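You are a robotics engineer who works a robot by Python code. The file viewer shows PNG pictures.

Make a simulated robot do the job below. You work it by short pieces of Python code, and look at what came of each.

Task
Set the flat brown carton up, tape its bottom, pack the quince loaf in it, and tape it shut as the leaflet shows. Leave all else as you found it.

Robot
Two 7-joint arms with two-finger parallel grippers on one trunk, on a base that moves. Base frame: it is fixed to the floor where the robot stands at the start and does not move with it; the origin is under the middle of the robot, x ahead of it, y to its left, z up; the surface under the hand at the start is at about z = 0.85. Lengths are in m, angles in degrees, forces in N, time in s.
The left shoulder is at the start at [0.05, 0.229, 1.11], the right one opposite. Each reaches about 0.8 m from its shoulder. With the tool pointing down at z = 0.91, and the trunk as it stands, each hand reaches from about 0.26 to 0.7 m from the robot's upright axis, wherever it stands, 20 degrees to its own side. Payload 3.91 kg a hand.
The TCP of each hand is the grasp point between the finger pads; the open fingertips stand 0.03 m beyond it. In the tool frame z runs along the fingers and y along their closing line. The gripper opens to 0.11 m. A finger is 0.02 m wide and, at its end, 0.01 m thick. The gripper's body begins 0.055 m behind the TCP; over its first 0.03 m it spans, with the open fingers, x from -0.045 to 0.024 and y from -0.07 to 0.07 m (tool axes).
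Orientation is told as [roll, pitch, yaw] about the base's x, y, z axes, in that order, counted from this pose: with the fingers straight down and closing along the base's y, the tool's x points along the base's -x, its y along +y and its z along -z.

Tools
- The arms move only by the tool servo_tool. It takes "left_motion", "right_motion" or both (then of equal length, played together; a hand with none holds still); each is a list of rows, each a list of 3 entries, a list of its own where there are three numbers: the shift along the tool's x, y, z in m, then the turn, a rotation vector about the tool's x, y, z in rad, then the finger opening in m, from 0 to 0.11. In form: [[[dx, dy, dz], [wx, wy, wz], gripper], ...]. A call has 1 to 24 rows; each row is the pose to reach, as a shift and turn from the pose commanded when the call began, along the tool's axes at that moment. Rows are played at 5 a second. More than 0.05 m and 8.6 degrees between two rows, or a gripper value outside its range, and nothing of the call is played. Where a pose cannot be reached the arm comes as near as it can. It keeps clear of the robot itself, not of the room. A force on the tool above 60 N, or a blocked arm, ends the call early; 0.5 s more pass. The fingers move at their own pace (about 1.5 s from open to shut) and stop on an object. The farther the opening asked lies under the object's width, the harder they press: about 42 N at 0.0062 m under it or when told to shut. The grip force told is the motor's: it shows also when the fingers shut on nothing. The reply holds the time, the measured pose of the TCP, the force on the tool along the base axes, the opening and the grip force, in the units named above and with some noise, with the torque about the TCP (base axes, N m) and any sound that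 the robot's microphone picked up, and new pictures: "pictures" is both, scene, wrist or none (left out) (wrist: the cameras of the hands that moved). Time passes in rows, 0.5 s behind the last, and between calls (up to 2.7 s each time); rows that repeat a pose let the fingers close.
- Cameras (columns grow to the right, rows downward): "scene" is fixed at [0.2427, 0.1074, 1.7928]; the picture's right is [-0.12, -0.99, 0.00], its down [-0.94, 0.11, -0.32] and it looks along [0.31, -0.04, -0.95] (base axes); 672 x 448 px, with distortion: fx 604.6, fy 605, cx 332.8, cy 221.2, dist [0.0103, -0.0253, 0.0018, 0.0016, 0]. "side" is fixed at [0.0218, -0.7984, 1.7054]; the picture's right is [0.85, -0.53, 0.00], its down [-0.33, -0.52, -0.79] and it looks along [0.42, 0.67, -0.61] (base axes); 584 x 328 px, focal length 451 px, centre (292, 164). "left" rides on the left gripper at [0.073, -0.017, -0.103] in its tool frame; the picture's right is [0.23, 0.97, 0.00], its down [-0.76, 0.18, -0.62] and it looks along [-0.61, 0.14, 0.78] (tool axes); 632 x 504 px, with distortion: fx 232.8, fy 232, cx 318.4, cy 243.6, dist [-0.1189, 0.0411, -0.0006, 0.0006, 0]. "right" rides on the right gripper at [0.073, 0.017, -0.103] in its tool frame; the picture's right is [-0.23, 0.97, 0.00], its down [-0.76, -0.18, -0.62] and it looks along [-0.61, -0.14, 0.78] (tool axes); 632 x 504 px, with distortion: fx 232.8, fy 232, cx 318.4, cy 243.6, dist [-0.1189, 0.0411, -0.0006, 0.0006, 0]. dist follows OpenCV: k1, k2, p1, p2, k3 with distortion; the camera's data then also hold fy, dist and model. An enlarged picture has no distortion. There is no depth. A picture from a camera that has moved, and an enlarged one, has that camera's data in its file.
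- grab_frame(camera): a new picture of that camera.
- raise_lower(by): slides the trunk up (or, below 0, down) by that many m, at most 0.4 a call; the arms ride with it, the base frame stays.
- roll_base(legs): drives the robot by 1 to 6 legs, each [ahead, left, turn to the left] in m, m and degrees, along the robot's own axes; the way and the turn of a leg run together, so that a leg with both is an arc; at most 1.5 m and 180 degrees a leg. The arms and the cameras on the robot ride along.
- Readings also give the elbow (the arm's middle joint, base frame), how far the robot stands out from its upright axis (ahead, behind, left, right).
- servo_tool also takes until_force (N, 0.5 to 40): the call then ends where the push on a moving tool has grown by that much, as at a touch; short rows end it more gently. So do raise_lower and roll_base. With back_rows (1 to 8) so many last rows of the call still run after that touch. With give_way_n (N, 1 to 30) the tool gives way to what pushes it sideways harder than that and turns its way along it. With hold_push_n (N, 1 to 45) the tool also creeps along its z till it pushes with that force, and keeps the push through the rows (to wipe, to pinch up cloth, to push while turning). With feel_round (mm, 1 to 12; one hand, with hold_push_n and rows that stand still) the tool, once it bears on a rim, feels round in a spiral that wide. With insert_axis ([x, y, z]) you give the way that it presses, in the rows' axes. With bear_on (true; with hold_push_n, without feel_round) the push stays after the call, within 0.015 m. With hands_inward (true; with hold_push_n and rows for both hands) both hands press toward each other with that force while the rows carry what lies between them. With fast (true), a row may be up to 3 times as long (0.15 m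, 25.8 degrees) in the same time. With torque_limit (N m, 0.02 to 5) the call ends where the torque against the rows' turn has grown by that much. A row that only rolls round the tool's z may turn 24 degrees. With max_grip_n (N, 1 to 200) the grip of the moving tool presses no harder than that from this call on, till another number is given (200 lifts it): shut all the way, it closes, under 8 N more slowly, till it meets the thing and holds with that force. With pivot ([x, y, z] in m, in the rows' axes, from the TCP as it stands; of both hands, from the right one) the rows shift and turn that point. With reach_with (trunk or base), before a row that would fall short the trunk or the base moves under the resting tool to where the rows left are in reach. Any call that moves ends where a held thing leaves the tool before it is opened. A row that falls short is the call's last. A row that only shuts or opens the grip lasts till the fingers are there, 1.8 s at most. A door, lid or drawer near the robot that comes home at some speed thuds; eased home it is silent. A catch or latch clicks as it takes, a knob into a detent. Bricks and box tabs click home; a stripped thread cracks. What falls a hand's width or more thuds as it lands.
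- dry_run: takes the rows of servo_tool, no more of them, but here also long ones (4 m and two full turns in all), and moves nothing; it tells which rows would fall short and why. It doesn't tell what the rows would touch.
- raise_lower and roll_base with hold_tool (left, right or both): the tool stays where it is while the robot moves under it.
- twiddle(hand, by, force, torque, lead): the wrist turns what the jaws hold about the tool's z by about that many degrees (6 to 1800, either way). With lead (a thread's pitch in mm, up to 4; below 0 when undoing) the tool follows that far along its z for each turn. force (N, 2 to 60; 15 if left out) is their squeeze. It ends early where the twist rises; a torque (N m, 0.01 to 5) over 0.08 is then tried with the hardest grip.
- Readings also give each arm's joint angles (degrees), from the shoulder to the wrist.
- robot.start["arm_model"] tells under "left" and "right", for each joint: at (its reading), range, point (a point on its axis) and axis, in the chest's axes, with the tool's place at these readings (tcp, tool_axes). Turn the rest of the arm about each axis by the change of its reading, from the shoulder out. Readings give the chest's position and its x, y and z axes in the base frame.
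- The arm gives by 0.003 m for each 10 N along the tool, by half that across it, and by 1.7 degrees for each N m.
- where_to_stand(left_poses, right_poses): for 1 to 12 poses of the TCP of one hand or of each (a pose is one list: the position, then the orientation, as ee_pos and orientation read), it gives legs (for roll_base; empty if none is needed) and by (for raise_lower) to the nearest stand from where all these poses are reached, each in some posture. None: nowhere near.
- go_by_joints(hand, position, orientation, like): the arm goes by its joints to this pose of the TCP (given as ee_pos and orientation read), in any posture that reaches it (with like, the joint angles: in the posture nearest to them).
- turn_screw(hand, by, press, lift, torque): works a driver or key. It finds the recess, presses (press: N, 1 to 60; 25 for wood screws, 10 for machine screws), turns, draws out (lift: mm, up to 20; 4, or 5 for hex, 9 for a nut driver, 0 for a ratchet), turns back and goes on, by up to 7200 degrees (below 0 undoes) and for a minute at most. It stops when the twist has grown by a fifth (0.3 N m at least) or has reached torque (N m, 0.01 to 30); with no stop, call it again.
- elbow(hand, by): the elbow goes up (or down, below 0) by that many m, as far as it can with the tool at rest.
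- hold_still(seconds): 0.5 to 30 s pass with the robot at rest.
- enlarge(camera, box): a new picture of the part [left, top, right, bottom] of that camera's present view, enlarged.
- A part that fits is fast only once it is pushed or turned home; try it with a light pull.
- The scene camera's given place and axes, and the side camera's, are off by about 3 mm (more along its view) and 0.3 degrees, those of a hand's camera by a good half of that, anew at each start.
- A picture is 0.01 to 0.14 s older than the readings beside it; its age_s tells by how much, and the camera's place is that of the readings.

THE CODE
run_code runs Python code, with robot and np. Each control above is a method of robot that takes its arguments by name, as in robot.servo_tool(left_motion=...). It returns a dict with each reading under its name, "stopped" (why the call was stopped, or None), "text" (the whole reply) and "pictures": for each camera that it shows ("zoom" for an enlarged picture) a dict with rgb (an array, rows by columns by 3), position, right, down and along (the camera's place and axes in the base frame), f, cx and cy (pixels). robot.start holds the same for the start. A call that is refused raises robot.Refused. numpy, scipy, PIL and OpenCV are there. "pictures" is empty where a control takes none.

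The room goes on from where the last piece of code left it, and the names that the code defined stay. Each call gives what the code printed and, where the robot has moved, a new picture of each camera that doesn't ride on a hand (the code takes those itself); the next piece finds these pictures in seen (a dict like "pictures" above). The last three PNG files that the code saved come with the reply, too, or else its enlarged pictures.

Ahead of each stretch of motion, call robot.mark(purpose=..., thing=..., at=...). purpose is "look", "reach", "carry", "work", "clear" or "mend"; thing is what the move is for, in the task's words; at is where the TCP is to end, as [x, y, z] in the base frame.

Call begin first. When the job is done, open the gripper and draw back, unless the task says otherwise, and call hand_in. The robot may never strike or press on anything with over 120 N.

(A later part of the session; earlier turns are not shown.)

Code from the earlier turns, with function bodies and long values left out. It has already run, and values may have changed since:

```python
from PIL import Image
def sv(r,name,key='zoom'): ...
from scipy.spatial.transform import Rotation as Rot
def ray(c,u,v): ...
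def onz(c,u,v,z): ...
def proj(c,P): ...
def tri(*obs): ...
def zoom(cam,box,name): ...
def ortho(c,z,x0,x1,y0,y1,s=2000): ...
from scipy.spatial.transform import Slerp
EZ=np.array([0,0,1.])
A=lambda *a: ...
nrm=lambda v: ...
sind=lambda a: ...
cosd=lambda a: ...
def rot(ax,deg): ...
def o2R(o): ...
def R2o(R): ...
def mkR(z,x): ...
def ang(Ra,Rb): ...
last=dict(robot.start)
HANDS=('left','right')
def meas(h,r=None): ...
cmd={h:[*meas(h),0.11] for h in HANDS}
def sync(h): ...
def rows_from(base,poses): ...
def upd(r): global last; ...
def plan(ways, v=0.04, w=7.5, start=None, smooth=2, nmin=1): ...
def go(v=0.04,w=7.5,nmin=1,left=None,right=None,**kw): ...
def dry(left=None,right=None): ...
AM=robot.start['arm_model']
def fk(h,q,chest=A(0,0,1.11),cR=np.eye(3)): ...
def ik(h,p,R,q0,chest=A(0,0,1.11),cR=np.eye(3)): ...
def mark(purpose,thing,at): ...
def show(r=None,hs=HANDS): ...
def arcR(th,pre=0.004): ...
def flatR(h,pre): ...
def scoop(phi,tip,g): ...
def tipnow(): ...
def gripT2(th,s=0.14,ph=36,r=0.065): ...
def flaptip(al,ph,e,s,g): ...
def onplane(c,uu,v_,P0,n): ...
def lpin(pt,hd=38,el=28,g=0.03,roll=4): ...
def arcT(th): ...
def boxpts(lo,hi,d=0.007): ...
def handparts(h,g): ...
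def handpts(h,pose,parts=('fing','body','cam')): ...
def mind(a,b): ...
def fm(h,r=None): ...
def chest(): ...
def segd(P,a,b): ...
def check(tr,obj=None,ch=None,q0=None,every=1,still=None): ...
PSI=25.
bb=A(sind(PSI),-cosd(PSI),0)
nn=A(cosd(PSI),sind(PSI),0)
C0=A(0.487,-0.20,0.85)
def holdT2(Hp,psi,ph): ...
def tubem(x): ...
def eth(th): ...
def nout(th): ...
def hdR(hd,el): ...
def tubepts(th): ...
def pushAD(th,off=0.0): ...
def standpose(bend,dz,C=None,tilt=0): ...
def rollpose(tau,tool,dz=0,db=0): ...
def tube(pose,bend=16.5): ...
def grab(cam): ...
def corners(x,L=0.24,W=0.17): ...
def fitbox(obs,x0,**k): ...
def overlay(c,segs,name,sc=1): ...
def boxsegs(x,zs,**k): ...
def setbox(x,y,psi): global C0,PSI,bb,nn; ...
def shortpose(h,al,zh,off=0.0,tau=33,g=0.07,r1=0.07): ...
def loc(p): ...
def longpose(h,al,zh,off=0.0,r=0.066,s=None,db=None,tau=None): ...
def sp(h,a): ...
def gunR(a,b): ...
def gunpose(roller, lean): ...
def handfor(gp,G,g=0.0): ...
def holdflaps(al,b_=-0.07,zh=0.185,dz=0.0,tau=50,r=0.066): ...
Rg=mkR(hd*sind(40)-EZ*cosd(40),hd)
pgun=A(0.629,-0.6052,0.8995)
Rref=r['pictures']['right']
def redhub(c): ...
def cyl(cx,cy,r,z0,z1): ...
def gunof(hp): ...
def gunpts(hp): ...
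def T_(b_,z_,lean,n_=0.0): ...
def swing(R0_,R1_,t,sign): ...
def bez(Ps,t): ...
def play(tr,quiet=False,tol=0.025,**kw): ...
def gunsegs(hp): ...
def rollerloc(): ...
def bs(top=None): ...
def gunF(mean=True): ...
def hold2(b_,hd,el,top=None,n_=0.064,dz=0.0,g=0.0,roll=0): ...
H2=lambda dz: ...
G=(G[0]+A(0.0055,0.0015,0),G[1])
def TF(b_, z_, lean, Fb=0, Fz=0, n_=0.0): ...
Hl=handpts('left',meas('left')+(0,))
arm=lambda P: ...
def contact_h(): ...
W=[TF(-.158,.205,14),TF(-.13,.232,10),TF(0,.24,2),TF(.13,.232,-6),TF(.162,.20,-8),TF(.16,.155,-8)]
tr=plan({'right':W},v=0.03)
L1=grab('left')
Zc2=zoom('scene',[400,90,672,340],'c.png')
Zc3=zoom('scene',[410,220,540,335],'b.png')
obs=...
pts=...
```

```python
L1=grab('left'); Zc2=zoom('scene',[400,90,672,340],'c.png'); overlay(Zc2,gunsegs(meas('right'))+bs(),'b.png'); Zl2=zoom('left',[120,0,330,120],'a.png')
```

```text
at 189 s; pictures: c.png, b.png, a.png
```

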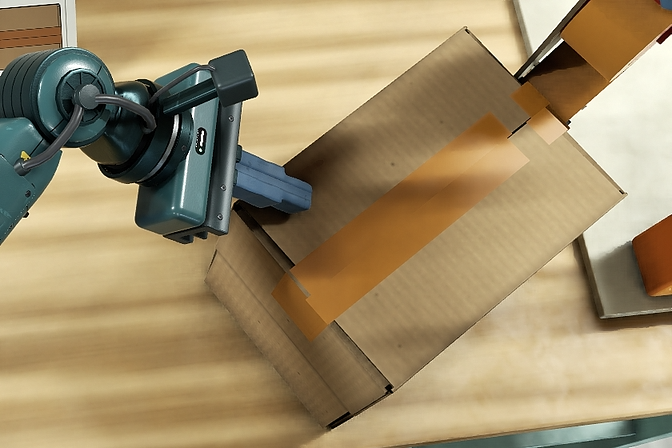

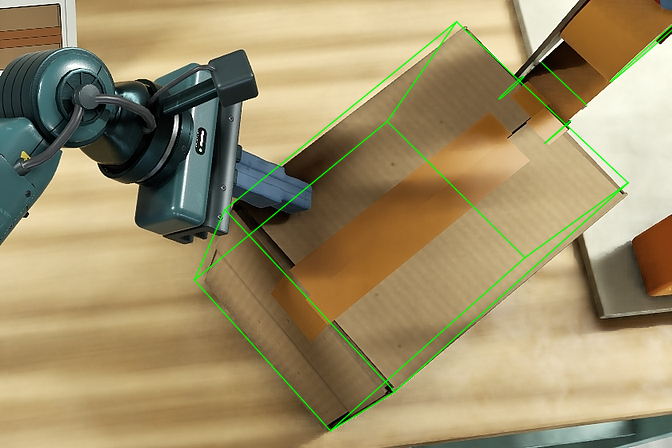

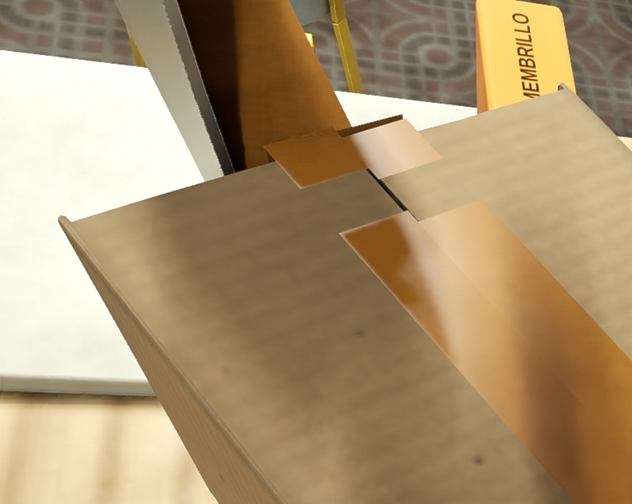

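```python
XB2=fitbox([(Zc2,'C',.185,(465,26)),(Zc2,'B',.185,(628,193)),(Zc2,'A',.185,(391,395)),(Zc2,'D',.185,(233,206))],[*C0[:2],PSI,88],L=.243,W=.175)
print(loc(A(*XB2[:2],.85)),[loc(onz(Zc2,*uv,.85+.188)) for uv in ((527,121),(306,299))],[loc(onz(Zl2,*uv,.85+.188)) for uv in ((368,170),(408,211))])
setbox(*(C0-nn*0.0025)[:2],31.7)
print(rollerloc(),loc(gunof(cmd['right'])[0]))
n0_=loc(gunof(cmd['right'])[0])[1]
pts=[(.135,.157,-5,4.9,0),(.135,.164,-5,4.9,0),(.135,.171,-5,4.9,0),(.135,.177,-5,4.9,0),(.135,.182,-5,4.9,0.5),(.134,.187,-4,5.2,3),(.1315,.192,-2,5,5),(.128,.196,1,4.2,6.5),(.1235,.199,5,2.6,8),(.119,.200,9,1,8.5),(.113,.200,14,0,8.5),(.106,.200,19,0,8.5),(.098,.200,24,0,8.5),(.088,.2,29,0,8),(.076,.2,33,0,8),(.062,.2,35,0,7.5),(.048,.2,35,0,7.5),(.048,.2,35,0,7.5),(.048,.2,35,0,7.5)]
trR=[TF(*x,n_=n0_*np.interp(i,[0,16],[1,0.5])) for i,x in enumerate(pts)]
Lp=(cmd['left'][0]-EZ*0.003,cmd['left'][1],0.0)
r=play({'right':trR,'left':[Lp]*len(trR)}); print(rollerloc(),gunF(),contact_h())
Zl2=zoom('left',[120,0,420,200],'a.png');Za=zoom('side',[240,130,420,300],'b.png')
```

```text
[ 0.4876 -0.203  31.4385 88.2098] res mm [ 0.2  0.2 -0.6  0.3  0.5 -0.5  0.   0.1]
[ 0.0013 -0.0038  0.    ] [array([ 0.1023, -0.006 ,  0.188 ]), array([-0.1243, -0.0002,  0.188 ])] [array([ 0.1008, -0.0034,  0.188 ]), array([ 0.0808, -0.0036,  0.188 ])]
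(array([0.1372, 0.0041, 0.1528]), np.float64(-3.1), array([ 0.011 , -0.9999, -0.0021])) [0.1271 0.0047 0.1544]
right p [ 0.4487 -0.1445  1.2106] o [-57.4 -32.7  71.6] F [-0.4 -0.2  3.6] T [-0.63 -0.35 -0.02] w 0.0219 g 42.0 q [ 106.   20.  -95.  126. -138.   98. -129.] err [-0.8  1.6  1.7]
left p [ 0.5034 -0.0789  1.0634] o [-3.8 56.6 71.3] F [ 0.1  0.5 26.1] T [-0.5   0.15  0.02] w 0.0 g 32.4 q [ 72.  34. -76.  78. -52.  67. -76.] err [ 1.6 -2.7 14.7]
t 193.1 stopped None chest [-0.0021, -0.1251, 1.2511] {'left_mean force': [-0.25, 0.05, 26.25], 'right_mean force': [0.09, -0.48, 3.61], 'heard': 'rip, rip'}
(array([0.0466, 0.0022, 0.1996]), np.float64(36.5), array([-0.0029, -1.    , -0.0002])) [ 0.4557 -0.1757  8.01  ] torque about n -0.99, if at roller -1.00
at 193 s; pictures: scene, side, a.png, b.png
```

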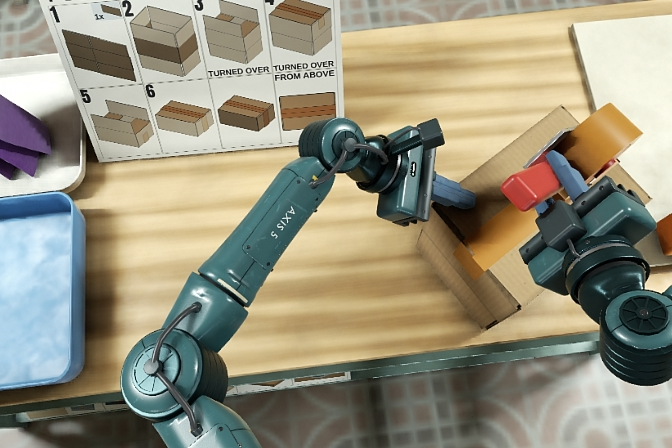

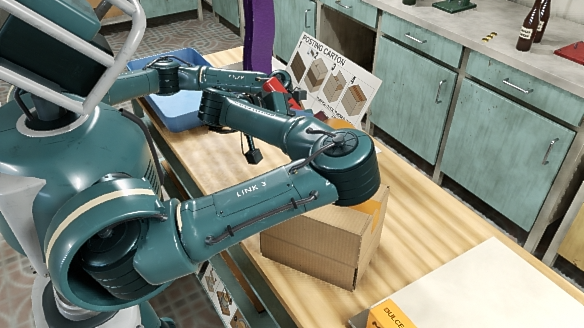

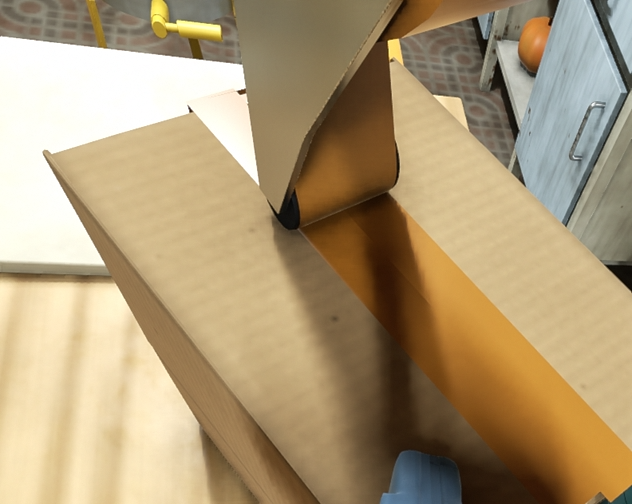

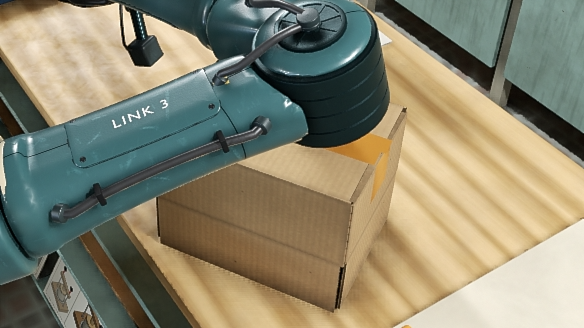

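```python
pts=[(b_,.2,l,0,7.5) for b_,l in ((.034,35),(.017,35),(0,35),(-.018,35),(-.036,35),(-.054,36),(-.071,37),(-.087,38),(-.1,39),(-.11,40))]+[(-.117,.2,40,-1,7.5),(-.122,.199,41,-3,7),(-.127,.196,41,-5,5.5),(-.131,.1915,41,-6.5,4),(-.1335,.186,41,-7.5,1.5),(-.1345,.180,41,-8,0),(-.1345,.173,41,-8,0),(-.1345,.173,41,-8,0),(-.1345,.173,41,-8,0)]
trR=[TF(*x,n_=np.interp(i,[0,9],[0.0022,0.001])) for i,x in enumerate(pts)]
J=fk('left',np.array(last['left_joint angles']),*chest())[2]; Hl=handpts('left',meas('left')+(0,))
cl=[(round(mind(Hl,o),3),round(arm(o),3)) for o in [np.vstack([gunpts(x),handpts('right',x)]) for x in trR[6:]]]; print(np.array(cl).T); dry(right=trR)
assert np.min(cl)>0.008
r=play({'right':trR}); print(rollerloc(),gunF(),contact_h())
```

```text
[[0.019 0.019 0.022 0.023 0.023 0.023 0.023 0.023 0.023 0.023 0.023 0.023
  0.023]
 [0.104 0.083 0.066 0.051 0.046 0.038 0.036 0.034 0.034 0.033 0.031 0.031
  0.031]]
every row is in reach
right p [0.3473 0.0115 1.1857] o [-65.5 -27.7  75.7] F [-1.2  2.8 13.2] T [-1.54 -1.29  0.11] w 0.0227 g 41.7 q [ 123.  -22. -102.  107. -119.  103. -109.] err [-3.5  0.3  5.1]
t 197.0 stopped None chest [-0.0023, -0.1246, 1.2504] {'left_mean force': [0.14, -0.62, 25.42], 'right_mean force': [-0.28, 1.68, 13.74], 'heard': 'rip, rip'}
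(array([-0.1168,  0.0005,  0.1938]), np.float64(45.0), array([-0.0013, -0.9998, -0.0175])) [-1.5765  0.6446 18.14  ] torque about n -2.28, if at roller -2.28
at 197 s; pictures: scene, side
```

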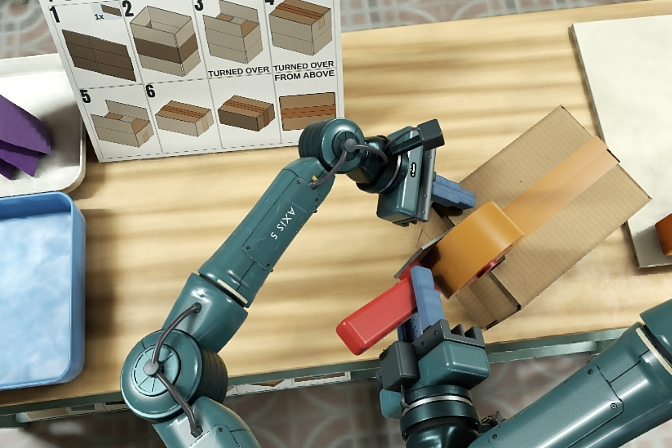

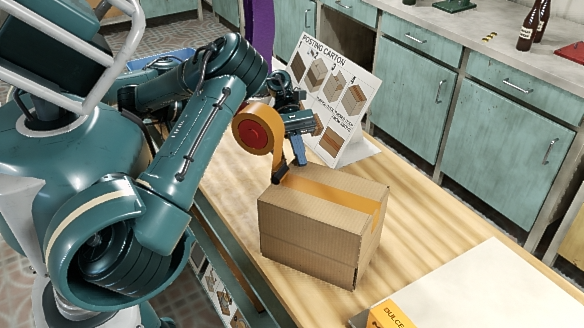

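```python
pts=[(-.120,.192,41,0,9),(-.122,.199,41,0,8),(-.126,.2,41,-1,7),(-.1305,.1985,41,-3,6),(-.134,.195,41,-4.5,4.5),(-.1365,.190,41,-5.5,2.5),(-.137,.184,41,-6,0.5),(-.136,.178,41,-7,0),(-.1345,.173,41,-8,0),(-.1345,.173,41,-8,0),(-.1345,.173,41,-8,0)]
r=play({'right':[TF(*x,n_=0.001) for x in pts]},pictures='wrist'); print(rollerloc(),gunF(),contact_h()); sv(r,'a.png','right')
Zl2=zoom('left',[330,160,480,290],'b.png')
```

```text
right p [0.3471 0.0166 1.1801] o [-59.8 -30.8  73.1] F [-4.   4.8 -4.1] T [ 0.99  0.61 -0.01] w 0.0219 g 41.8 q [ 121.  -20. -101.  108. -119.  101. -107.] err [-3.7  5.4 -0.5]
t 199.3 stopped None chest [-0.0016, -0.1239, 1.2517] {'left_mean force': [0.2, -0.2, 26.03], 'right_mean force': [-2.84, 5.31, -3.49], 'heard': 'rip'}
(array([-0.1362,  0.0006,  0.1749]), np.float64(39.3), array([ 0.0012, -1.    ,  0.0017])) [-6.0101  0.374   0.91  ] torque about n 0.89, if at roller 0.82
at 199 s; pictures: scene, side, a.png, b.png
```

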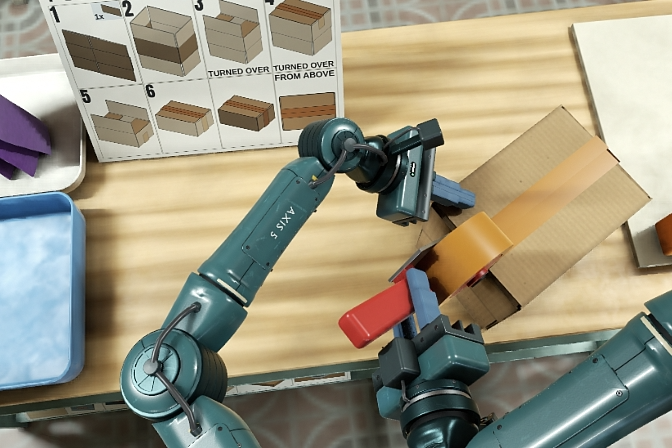

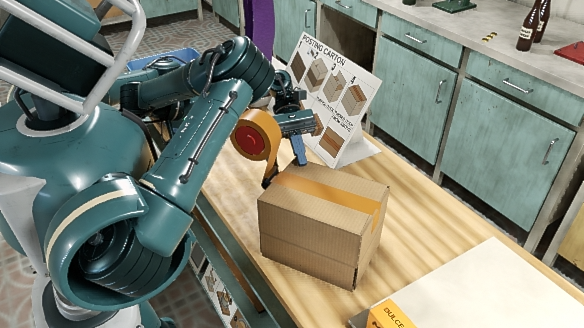

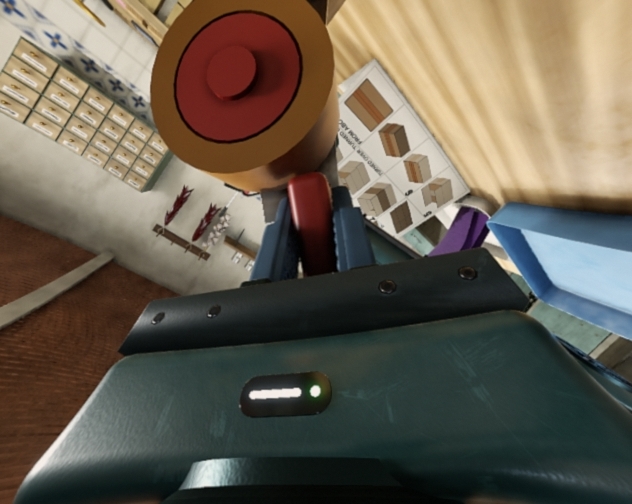

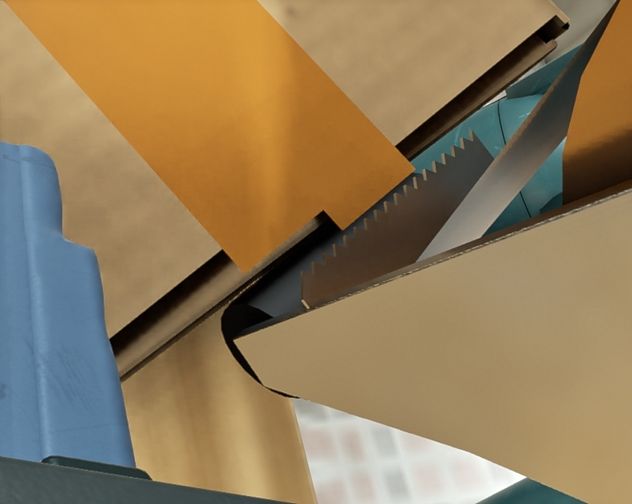

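```python
pts=[(-.1345,z,41,-8,0) for z in (.166,.159,.152,.145,.138,.132,.127,.123,.123,.123)]
r=play({'right':[TF(*x,n_=0.001) for x in pts]}); print(rollerloc(),gunF(),contact_h())
if 'rip' in str(r.get('heard')) and gunF()[0]<-4.3:
    db=rollerloc()[0][0]+0.1302
    CUT=[(-.1315,.124,37,-7,0),(-.132,.125,33,-7,0),(-.1335,.126,30,-6.5,0),(-.135,.127,27,-6,0),(-.1358,.1275,25.5,-6,0),(-.1358,.1275,25.5,-6,0)]
    r=play({'right':[TF(x[0]+db,*x[1:],n_=0.001) for x in CUT]}); print(rollerloc(),gunF(),contact_h())
```

```text
right p [0.3464 0.0144 1.129 ] o [-59.7 -30.9  73. ] F [-1.9  5.6 -3.3] T [ 1.07  0.6  -0.03] w 0.0218 g 41.9 q [ 113.  -23. -106.  107. -125.  102. -103.] err [-4.4  3.2 -1.6]
t 201.4 stopped None chest [-0.0016, -0.1239, 1.2515] {'left_mean force': [0.07, 0.03, 25.15], 'right_mean force': [-2.89, 5.58, -4.19], 'heard': 'rip'}
(array([-0.135 , -0.0012,  0.1235]), np.float64(39.1), array([ 0.0003, -1.    ,  0.0014])) [-6.2661  0.4733  0.21  ] torque about n 0.95, if at roller 0.95
right p [ 0.3681 -0.0169  1.1622] o [-45.1 -40.   64.4] F [-4.2  5.7 -1. ] T [ 0.67  0.55 -0.19] w 0.0218 g 41.7 q [ 113.   -8. -100.  116. -126.   95. -100.] err [-2.8  4.4  0.2]
t 202.8 stopped None chest [-0.0018, -0.1239, 1.2515] {'heard': 'snap'}
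(array([-0.1412,  0.0008,  0.1303]), np.float64(24.2), array([-0.0008, -1.    ,  0.0003])) [-7.0566 -0.5782  3.4   ] torque about n 0.63, if at roller 1.02
at 203 s; pictures: scene, side
```

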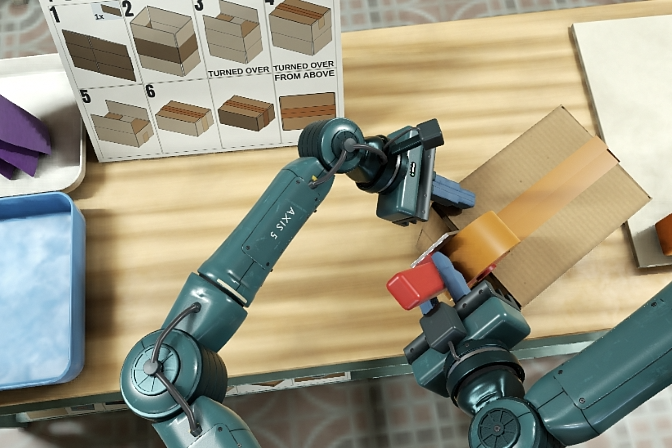

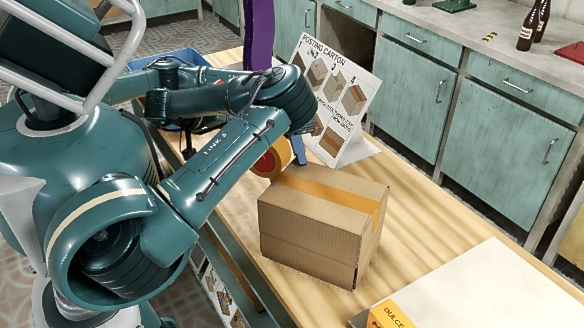

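```python
W=[TF(-.146,.131,25),TF(-.156,.134,25),TF(-.163,.155,22),TF(-.16,.205,20),TF(-.13,.235,20),TF(-.02,.25,20)]
t1=[W[0],W[1]]+plan({'right':W[2:]},v=0.032,start={'right':W[1]})['right']
pre=(pgun+A(0,0,0.10),Rg,0.0); N_=24
t2=[(bez([W[-1][0],A(0.52,-0.30,1.30),A(0.57,-0.55,1.27),A(0.60,-0.60,1.15),pre[0]],t),swing(W[-1][1],Rg,t,1),0.0) for t in np.linspace(0,1,N_+1)[1:]]
trR=t1+t2
def pinch(h,C,psi,tilt,roll,off,g=0.09):
    b=A(sind(psi),-cosd(psi),0); d=b if h=='left' else -b
    R=rot(b,-roll)@mkR(d,EZ); R=rot(np.cross(EZ,d),tilt)@R
    xs=0.01*np.sign(R[:,0]@d) if tilt>0.01 else 0.0
    R0_=rot(b,-roll)@mkR(d,EZ)
    return (C-d*(0.123+off)+R0_[:,0]*xs-R@A(xs,0,0.03),R,g)
p,R,g=cmd['left']; pl=pinch('left',C0+EZ*0.19,PSI-1,45,0,0.035)
Lw=[(p+EZ*0.035,R,0.0),(p+EZ*0.05-bb*0.05,R,0.03),pl]
tl_=[tuple(cmd['left'])]*(len(t1)-1)+plan({'left':Lw},v=0.015,w=4)['left']; tl_+=[tl_[-1]]*(len(trR)-len(tl_))
BOX=C0+boxpts((-.125,-.09,0),(.125,.09,.19),0.01)@np.stack([bb,nn,EZ])
print(len(trR),len(tl_),np.array([round(mind(np.vstack([BOX,handpts('left',l)]),np.vstack([gunpts(x),handpts('right',x)])),3) for x,l in zip(trR,tl_)]))
print(np.array([round(mind(BOX,handpts('left',l)),3) for l in tl_]), max(np.linalg.norm(a[0]-b[0]) for a,b in zip(trR,trR[1:])),max(ang(a[1],b[1]) for a,b in zip(trR,trR[1:])))
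dry(tl_[1::2],trR[1::2])
```

```text
34 34 [0.004 0.013 0.017 0.023 0.023 0.029 0.038 0.042 0.046 0.05  0.044 0.04
 0.04  0.04  0.044 0.048 0.053 0.057 0.062 0.068 0.078 0.092 0.106 0.115
 0.125 0.136 0.147 0.159 0.172 0.185 0.199 0.208 0.206 0.201]
[0.001 0.001 0.001 0.001 0.001 0.001 0.001 0.001 0.001 0.004 0.013 0.021
 0.025 0.029 0.033 0.03  0.027 0.024 0.021 0.018 0.018 0.02  0.022 0.024
 0.025 0.029 0.034 0.034 0.034 0.034 0.034 0.034 0.034 0.034] 0.033263062696188714 9.028075882632862
right hand would fall short: row 15, 16, 17 (row 15: joint 3, 7 at its end (1 is at the shoulder); short by 0.026 m and 197.0 degrees; another posture of the arm reaches the last pose; with reach_with the robot looks for a place from which the rows are in reach)
at 203 s; pictures: scene, side
```

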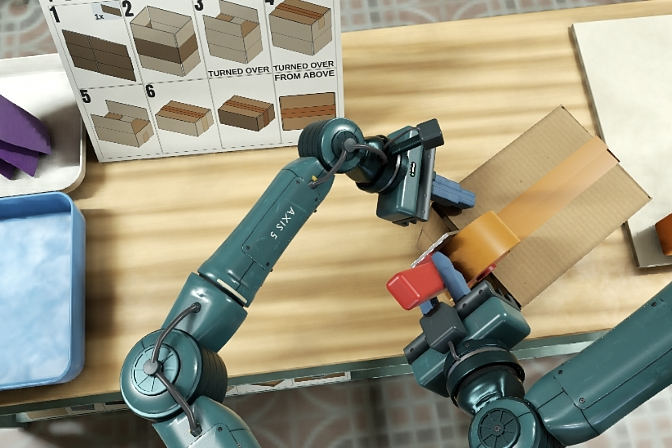

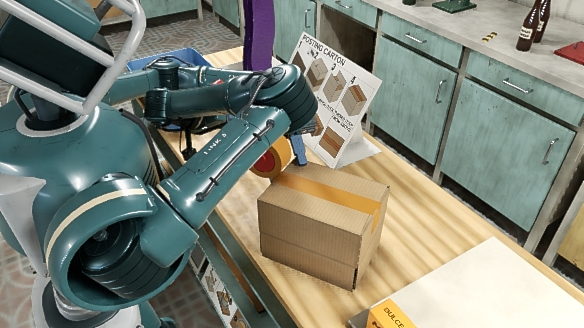

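```python
N_=27
t2=[(bez([W[-1][0],A(0.52,-0.30,1.30),A(0.57,-0.55,1.27),A(0.60,-0.60,1.15),pre[0]],t),swing(W[-1][1],Rg,t,1),0.0) for t in np.linspace(0,1,N_+1)[1:]]
trR=t1+t2; tl_+=[tl_[-1]]*(len(trR)-len(tl_))
_=check({'right':trR,'left':tl_},every=6)
mark('carry','tape gun',pgun)
r=play({'right':trR[:20],'left':tl_[:20]},quiet=True); print(r['stopped'],r.get('heard'))
t=robot.dry_run(right_motion=rows_from(cmd['right'],trR[20:]),left_motion=rows_from(cmd['left'],tl_[20:]))['text']; print(t)
if t.startswith('every') and not r['stopped']:
    r=play({'right':trR[20:],'left':tl_[20:]},pictures='wrist'); R1=r['pictures']['right']; print(redhub(R1),redhub(Rref)); sv(r,'a.png','right')
    Zc2=zoom('scene',[400,90,672,340],'b.png'); Za=zoom('side',[240,130,420,300],'c.png')
```

```text
0 hh 0.066 Lh-Rarm 0.238 Rh-Larm 0.085 aa 0.090 r [115, -10, -100, 116, -124, 95, -100] e0 l [72, 33, -78, 76, -53, 68, -75] e0
 6 hh 0.112 Lh-Rarm 0.284 Rh-Larm 0.147 aa 0.190 r [127, 8, -92, 117, -110, 87, -113] e0 l [72, 33, -78, 76, -53, 68, -75] e0
12 hh 0.155 Lh-Rarm 0.266 Rh-Larm 0.241 aa 0.342 r [123, 39, -94, 122, -112, 76, -113] e0 l [75, 38, -77, 82, -52, 70, -71] e0
18 hh 0.285 Lh-Rarm 0.364 Rh-Larm 0.376 aa 0.450 r [115, 63, -93, 114, -107, 66, -96] e0 l [76, 52, -80, 105, -62, 53, -50] e0
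24 hh 0.387 Lh-Rarm 0.378 Rh-Larm 0.477 aa 0.540 r [106, 72, -93, 97, -98, 57, -75] e0 l [78, 58, -88, 127, -100, 41, 2] e0
30 hh 0.474 Lh-Rarm 0.363 Rh-Larm 0.583 aa 0.596 r [94, 70, -95, 80, -90, 46, -46] e0 l [76, 58, -87, 132, -116, 46, 21] e0
36 hh 0.484 Lh-Rarm 0.363 Rh-Larm 0.622 aa 0.594 r [80, 60, -96, 62, -79, 36, -12] e0 l [76, 58, -86, 132, -116, 46, 21] e0
None None
every row is in reach
right p [ 0.6273 -0.6057  0.9993] o [   0.1   39.8 -171.4] F [ 0.6  0.  -3.9] T [-0.11  0.32 -0.03] w 0.0218 g 41.3 q [ 70.  61. -78.  63. -90.  41. -10.] err [-1.7 -0.5 -0.2]
left p [ 0.3939 -0.0416  1.0607] o [ -0.2  46.9 120.4] F [ 0.1  0.  -0.6] T [0.   0.01 0.  ] w 0.0897 g 0.2 q [  78.   59.  -91.  133. -118.   42.   22.] err [ 1.  -0.6 -3.4]
t 212.5 stopped None chest [0.001, -0.1255, 1.2508] {}
(array([236.5065,  76.5594]), array([  176,    14,   123,   127, 12080], dtype=int32)) (array([236.7739,  78.7273]), array([  177,    17,   122,   124, 11605], dtype=int32))
at 213 s; pictures: scene, side, a.png, b.png, c.png
```

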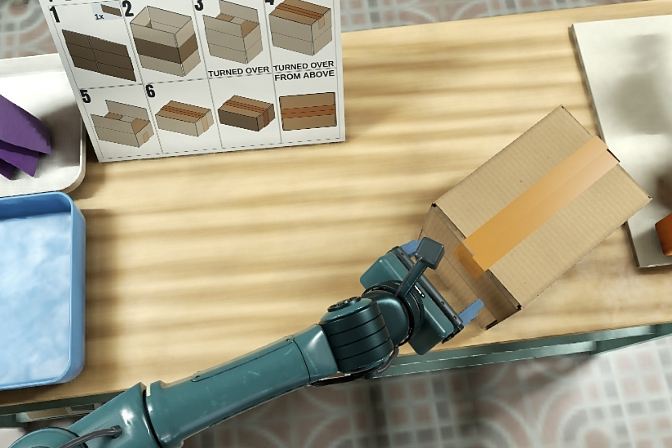

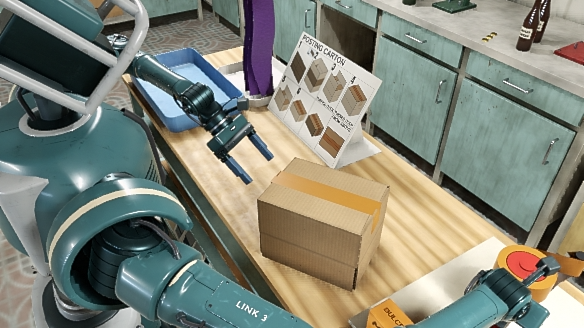

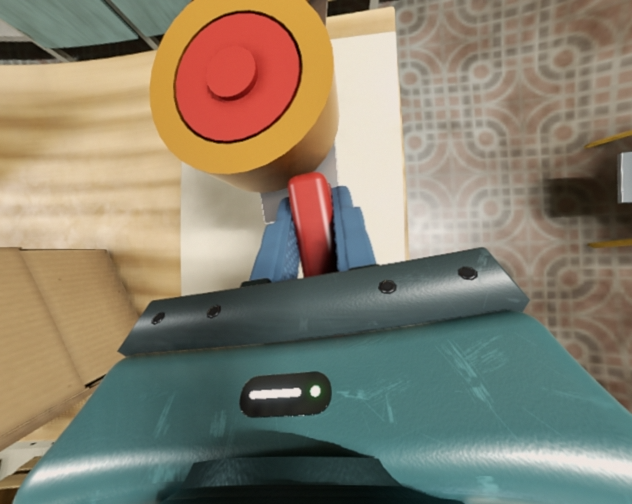

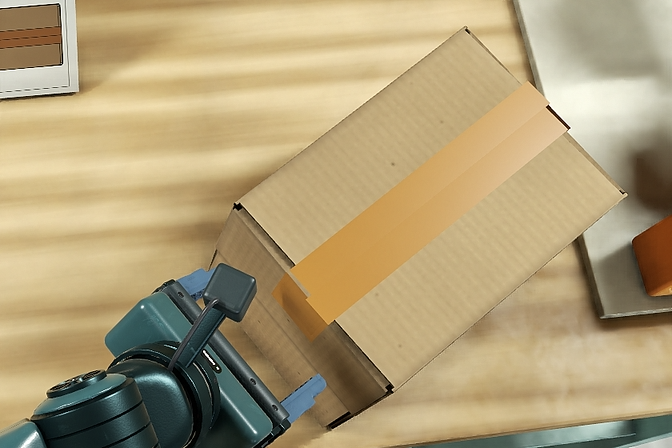

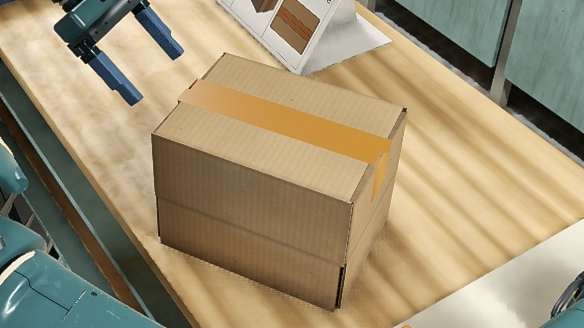

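```python
import inspect
cs=grab('scene'); cd=grab('side'); cr=grab('right')
Image.fromarray(cs['rgb']).resize((1344,896)).save('a.png'); Image.fromarray(cd['rgb']).resize((1168,656)).save('b.png'); Image.fromarray(cr['rgb']).save('c.png')
print(CUT, G)
```

```text
[(-0.1315, 0.124, 37, -7, 0), (-0.132, 0.125, 33, -7, 0), (-0.1335, 0.126, 30, -6.5, 0), (-0.135, 0.127, 27, -6, 0), (-0.1358, 0.1275, 25.5, -6, 0), (-0.1358, 0.1275, 25.5, -6, 0)] (array([-0.1981,  0.0029,  0.0061]), array([[ 0.7563,  0.1506,  0.6366],
       [ 0.1144, -0.9886,  0.098 ],
       [ 0.6441, -0.0013, -0.7649]]))
at 213 s; pictures: a.png, b.png, c.png
```

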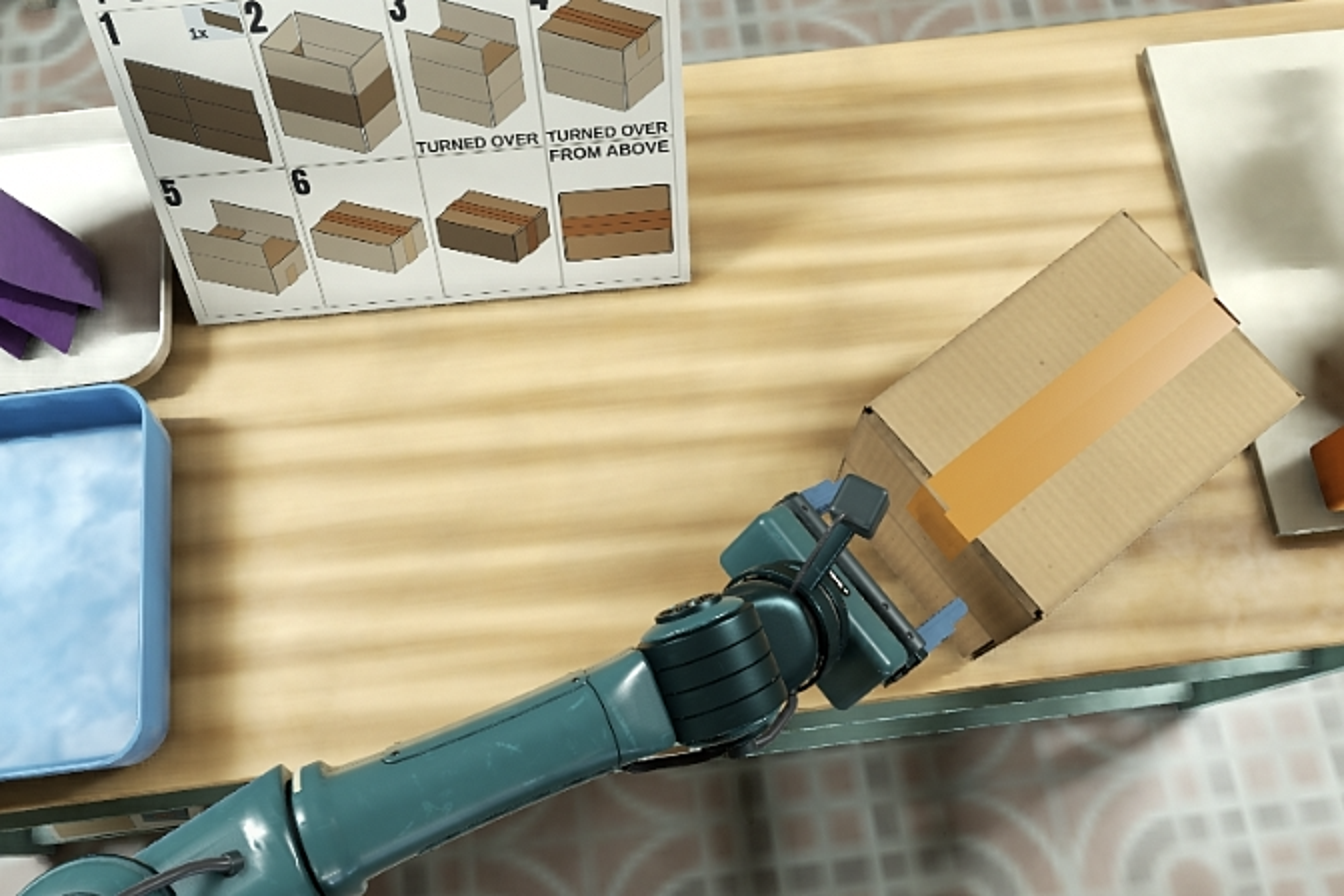

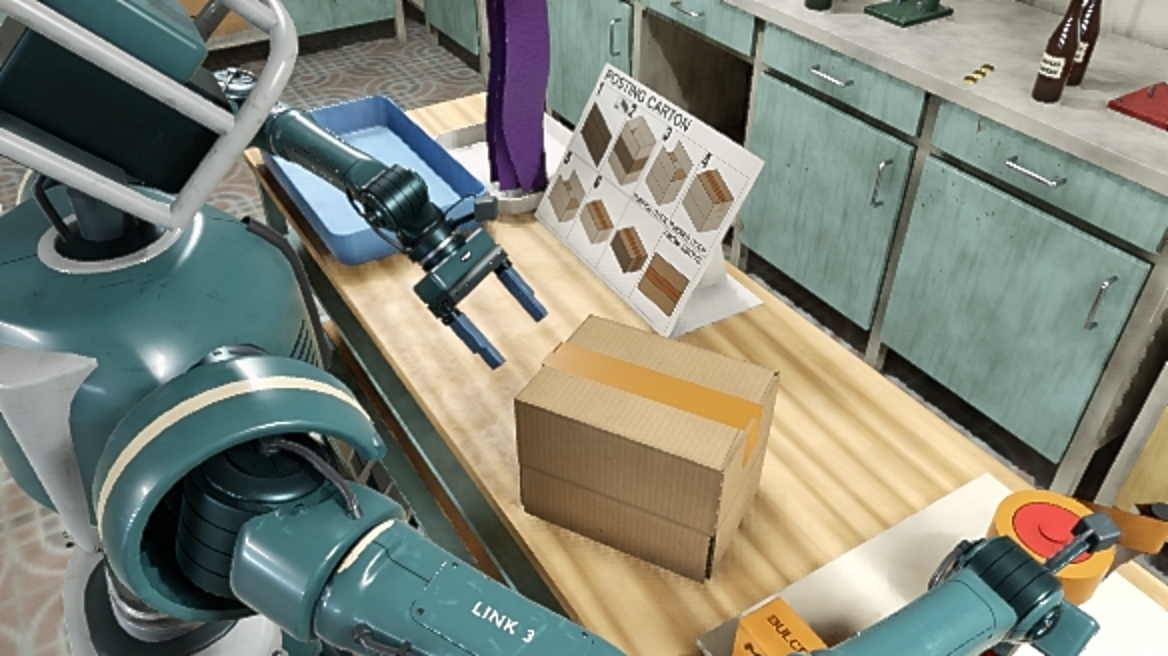

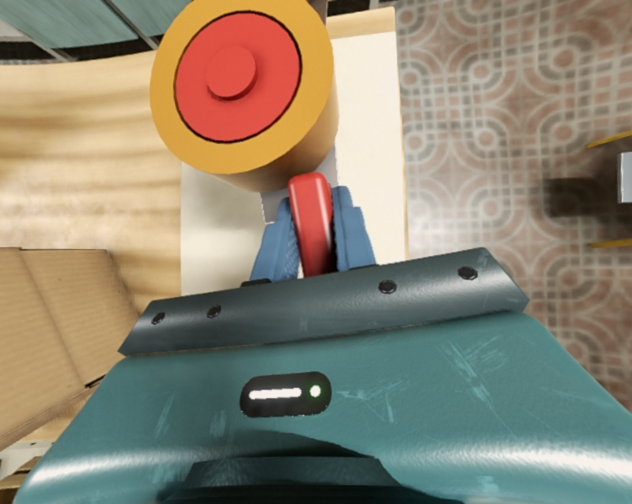

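```python
c,cR=chest()
for h in HANDS:
    J=fk(h,np.array(last[h+'_joint angles']),c,cR)[2]; print(h,J[3].round(3),J[5].round(3))
mark('carry','tape gun',pgun)
r=upd(robot.raise_lower(by=-0.08)); 
for h in HANDS: cmd[h][0]=cmd[h][0]-EZ*0.08
show()
```

```text
left [0.222 0.36  1.215] [0.323 0.078 1.191]
right [ 0.211 -0.615  1.196] [ 0.507 -0.623  1.145]
left p [ 0.393  -0.0407  0.9817] o [ -0.3  46.9 120.4] F [-0.3 -0.4  0. ] T [ 0.   -0.01  0.  ] w 0.0897 g 0.1 q [  78.   59.  -91.  133. -119.   41.   23.] err [ 0.1  0.3 -2.4]
right p [ 0.6277 -0.6058  0.9195] o [   0.1   39.8 -171.4] F [-0.5  0.2 -4.1] T [-0.16  0.31  0.01] w 0.0218 g 42.5 q [ 71.  61. -80.  63. -89.  40. -10.] err [-1.3 -0.6  0. ]
t 214.2 stopped None chest [0.0006, -0.1256, 1.1744] {}
at 214 s; pictures: scene, side
```

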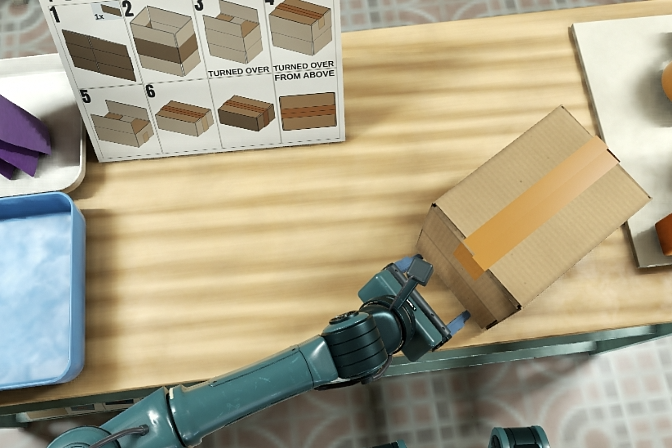

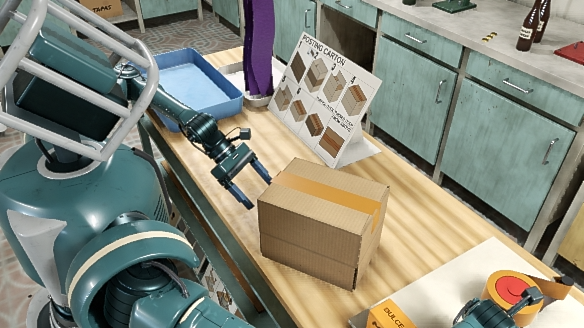

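```python
r=go(right=[(pgun-EZ*0.001,Rg,0.0)],v=0.005,until_force=4.0)
print(r['text'][:600])
cr=grab('right'); print(redhub(cr)); Image.fromarray(np.hstack([cr['rgb'],Rref['rgb']])).save('c.png')
```

```text
right p [ 0.6275 -0.6072  0.8994] o [   0.1   40.  -171.3] F [ 0.4  0.7 -2.6] T [-0.09  0.29  0.  ] w 0.0218 g 41.5 q [ 68.  60. -80.  61. -88.  38. -11.] err [-1.5 -2.   0.9]
t 215.5 stopped None chest [0.0006, -0.1255, 1.1744] {}
time: 215.5
left_ee_pos: [0.3924, -0.0424, 0.9794]
left_orientation: [-0.2, 46.9, 120.4]
left_ft_force: [-0.5, 0.2, -0.5]
left_ft_torque: [-0.01, 0.0, -0.01]
left_width: 0.0897
left_grip_force: 0.1
left_joint angles: [78.2, 59.2, -91.1, 133.0, -118.8, 41.3, 22.8]
left_elbow: [0.2243, 0.361, 1.1385]
right_ee_pos: [0.6275, -0.6072, 0.8994]
right_orientation: [0.1, 40.0, -171.3]
right_ft_force: [0.4, 0.7, -2.6]
right_ft_torque: [-0.09, 0.29, 0.0]
right_width: 0.0218
right_grip_force: 41.5
right_joint angles: [68.4, 59.5, -79.6, 61.4, -88.3, 37.9, -11.2]
right_elbow: [0.2135, -0.6101, 1.1101]
righ
(array([236.4632,  76.5725]), array([  176,    14,   123,   127, 12129], dtype=int32))
at 215 s; pictures: scene, side, c.png
```

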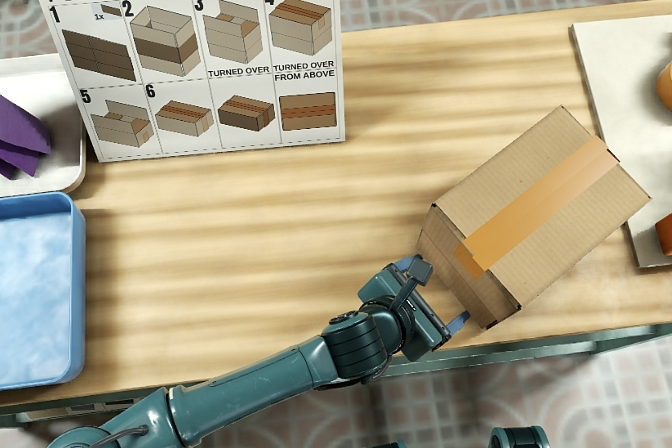

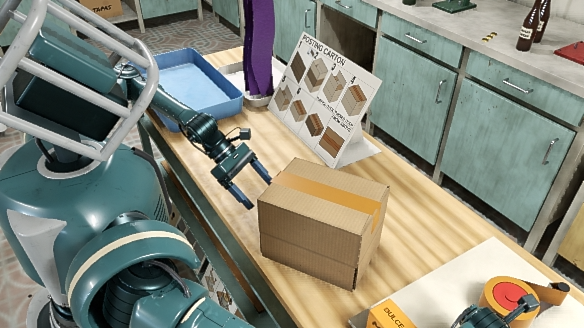

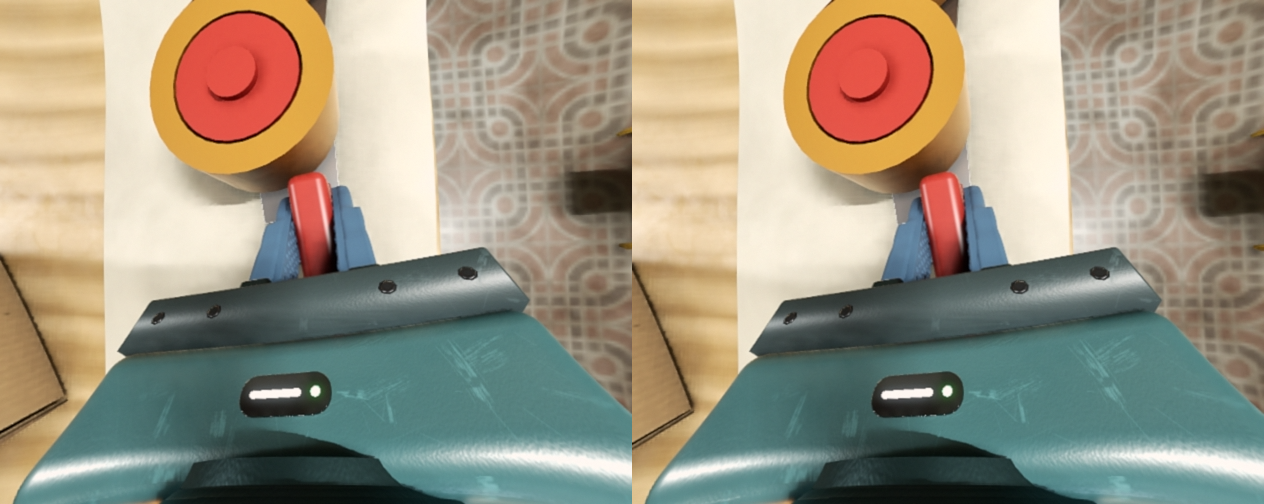

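```python
print(AM['right']['range'],AM['left']['range'])
pgun2=meas('right')[0].copy()
sync('left'); 
cs=grab('scene'); cd=grab('side')
PS=29.9; Cp=C0+EZ*0.108
PR=pinch('right',Cp,PS,55,0,0.02); PL=pinch('left',Cp,PS,45,0,0.02)
print(PR,PL,cmd['left'])
def tipedge(P,xs): return P[0]+P[1]@A(xs,0,0.03)
for P in (PR,PL): print([loc(tipedge(P,x)).round(4) for x in (-.01,.01)])
st={'left':cmd['left'],'right':[pgun,Rg,0.048]}
Rm=Slerp([0,1],Rot.from_matrix([Rg,PR[1]]))
waysR=[(pgun+A(-0.012,0,0.035),Rg,0.055),(A(0.595,-0.57,1.0),Rm(0.12).as_matrix(),0.07),(A(0.58,-0.46,1.03),Rm(0.55).as_matrix(),0.09),(PR[0]+bb*0.015+EZ*0.02,Rm(0.92).as_matrix(),0.09),PR]
tr=plan({'right':waysR},start=st)
q=check(tr,every=2)
```

```text
[[-66.0, 170.0], [-23.0, 147.0], [-147.0, 147.0], [2.0, 144.0], [-164.0, 164.0], [-115.0, 115.0], [-172.0, 172.0]] [[-66.0, 170.0], [-23.0, 147.0], [-147.0, 147.0], [2.0, 144.0], [-164.0, 164.0], [-115.0, 115.0], [-172.0, 172.0]]
(array([ 0.5719, -0.3472,  0.9868]), array([[-0.4083,  0.8669, -0.2859],
       [ 0.7101,  0.4985,  0.4972],
       [ 0.5736,  0.    , -0.8192]]), 0.09) (array([ 0.4026, -0.0527,  0.9821]), array([[ 0.3525, -0.8669,  0.3525],
       [-0.613 , -0.4985, -0.613 ],
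       [ 0.7071,  0.    , -0.7071]]), 0.09) [array([ 0.3924, -0.0424,  0.9794]), array([[ 0.3458, -0.8612,  0.3725],
       [-0.5893, -0.5082, -0.628 ],
       [ 0.7302, -0.0024, -0.6833]]), 0.09]
[array([ 0.1593, -0.005 ,  0.1065]), array([ 0.1429, -0.0045,  0.118 ])]
[array([-0.1571,  0.0049,  0.1039]), array([-0.1429,  0.0045,  0.118 ])]
 0 hh 0.479 Lh-Rarm 0.365 Rh-Larm 0.616 aa 0.605 r [72, 64, -79, 68, -90, 42, -8] e0
 2 hh 0.461 Lh-Rarm 0.365 Rh-Larm 0.583 aa 0.605 r [76, 68, -76, 76, -84, 52, -20] e0
 4 hh 0.441 Lh-Rarm 0.365 Rh-Larm 0.556 aa 0.598 r [77, 65, -73, 75, -76, 59, -35] e0
 6 hh 0.407 Lh-Rarm 0.365 Rh-Larm 0.533 aa 0.588 r [78, 61, -72, 72, -71, 67, -49] e0
 8 hh 0.375 Lh-Rarm 0.365 Rh-Larm 0.504 aa 0.572 r [80, 56, -71, 68, -68, 76, -60] e0
10 hh 0.348 Lh-Rarm 0.365 Rh-Larm 0.479 aa 0.548 r [81, 49, -72, 62, -66, 84, -72] e0
12 hh 0.325 Lh-Rarm 0.362 Rh-Larm 0.459 aa 0.517 r [82, 41, -74, 54, -65, 91, -84] e0
14 hh 0.305 Lh-Rarm 0.351 Rh-Larm 0.429 aa 0.480 r [84, 32, -78, 45, -65, 98, -97] e0
15 hh 0.299 Lh-Rarm 0.345 Rh-Larm 0.414 aa 0.465 r [83, 29, -81, 42, -65, 100, -104] e0
at 215 s; pictures: none, as the robot has not moved
```

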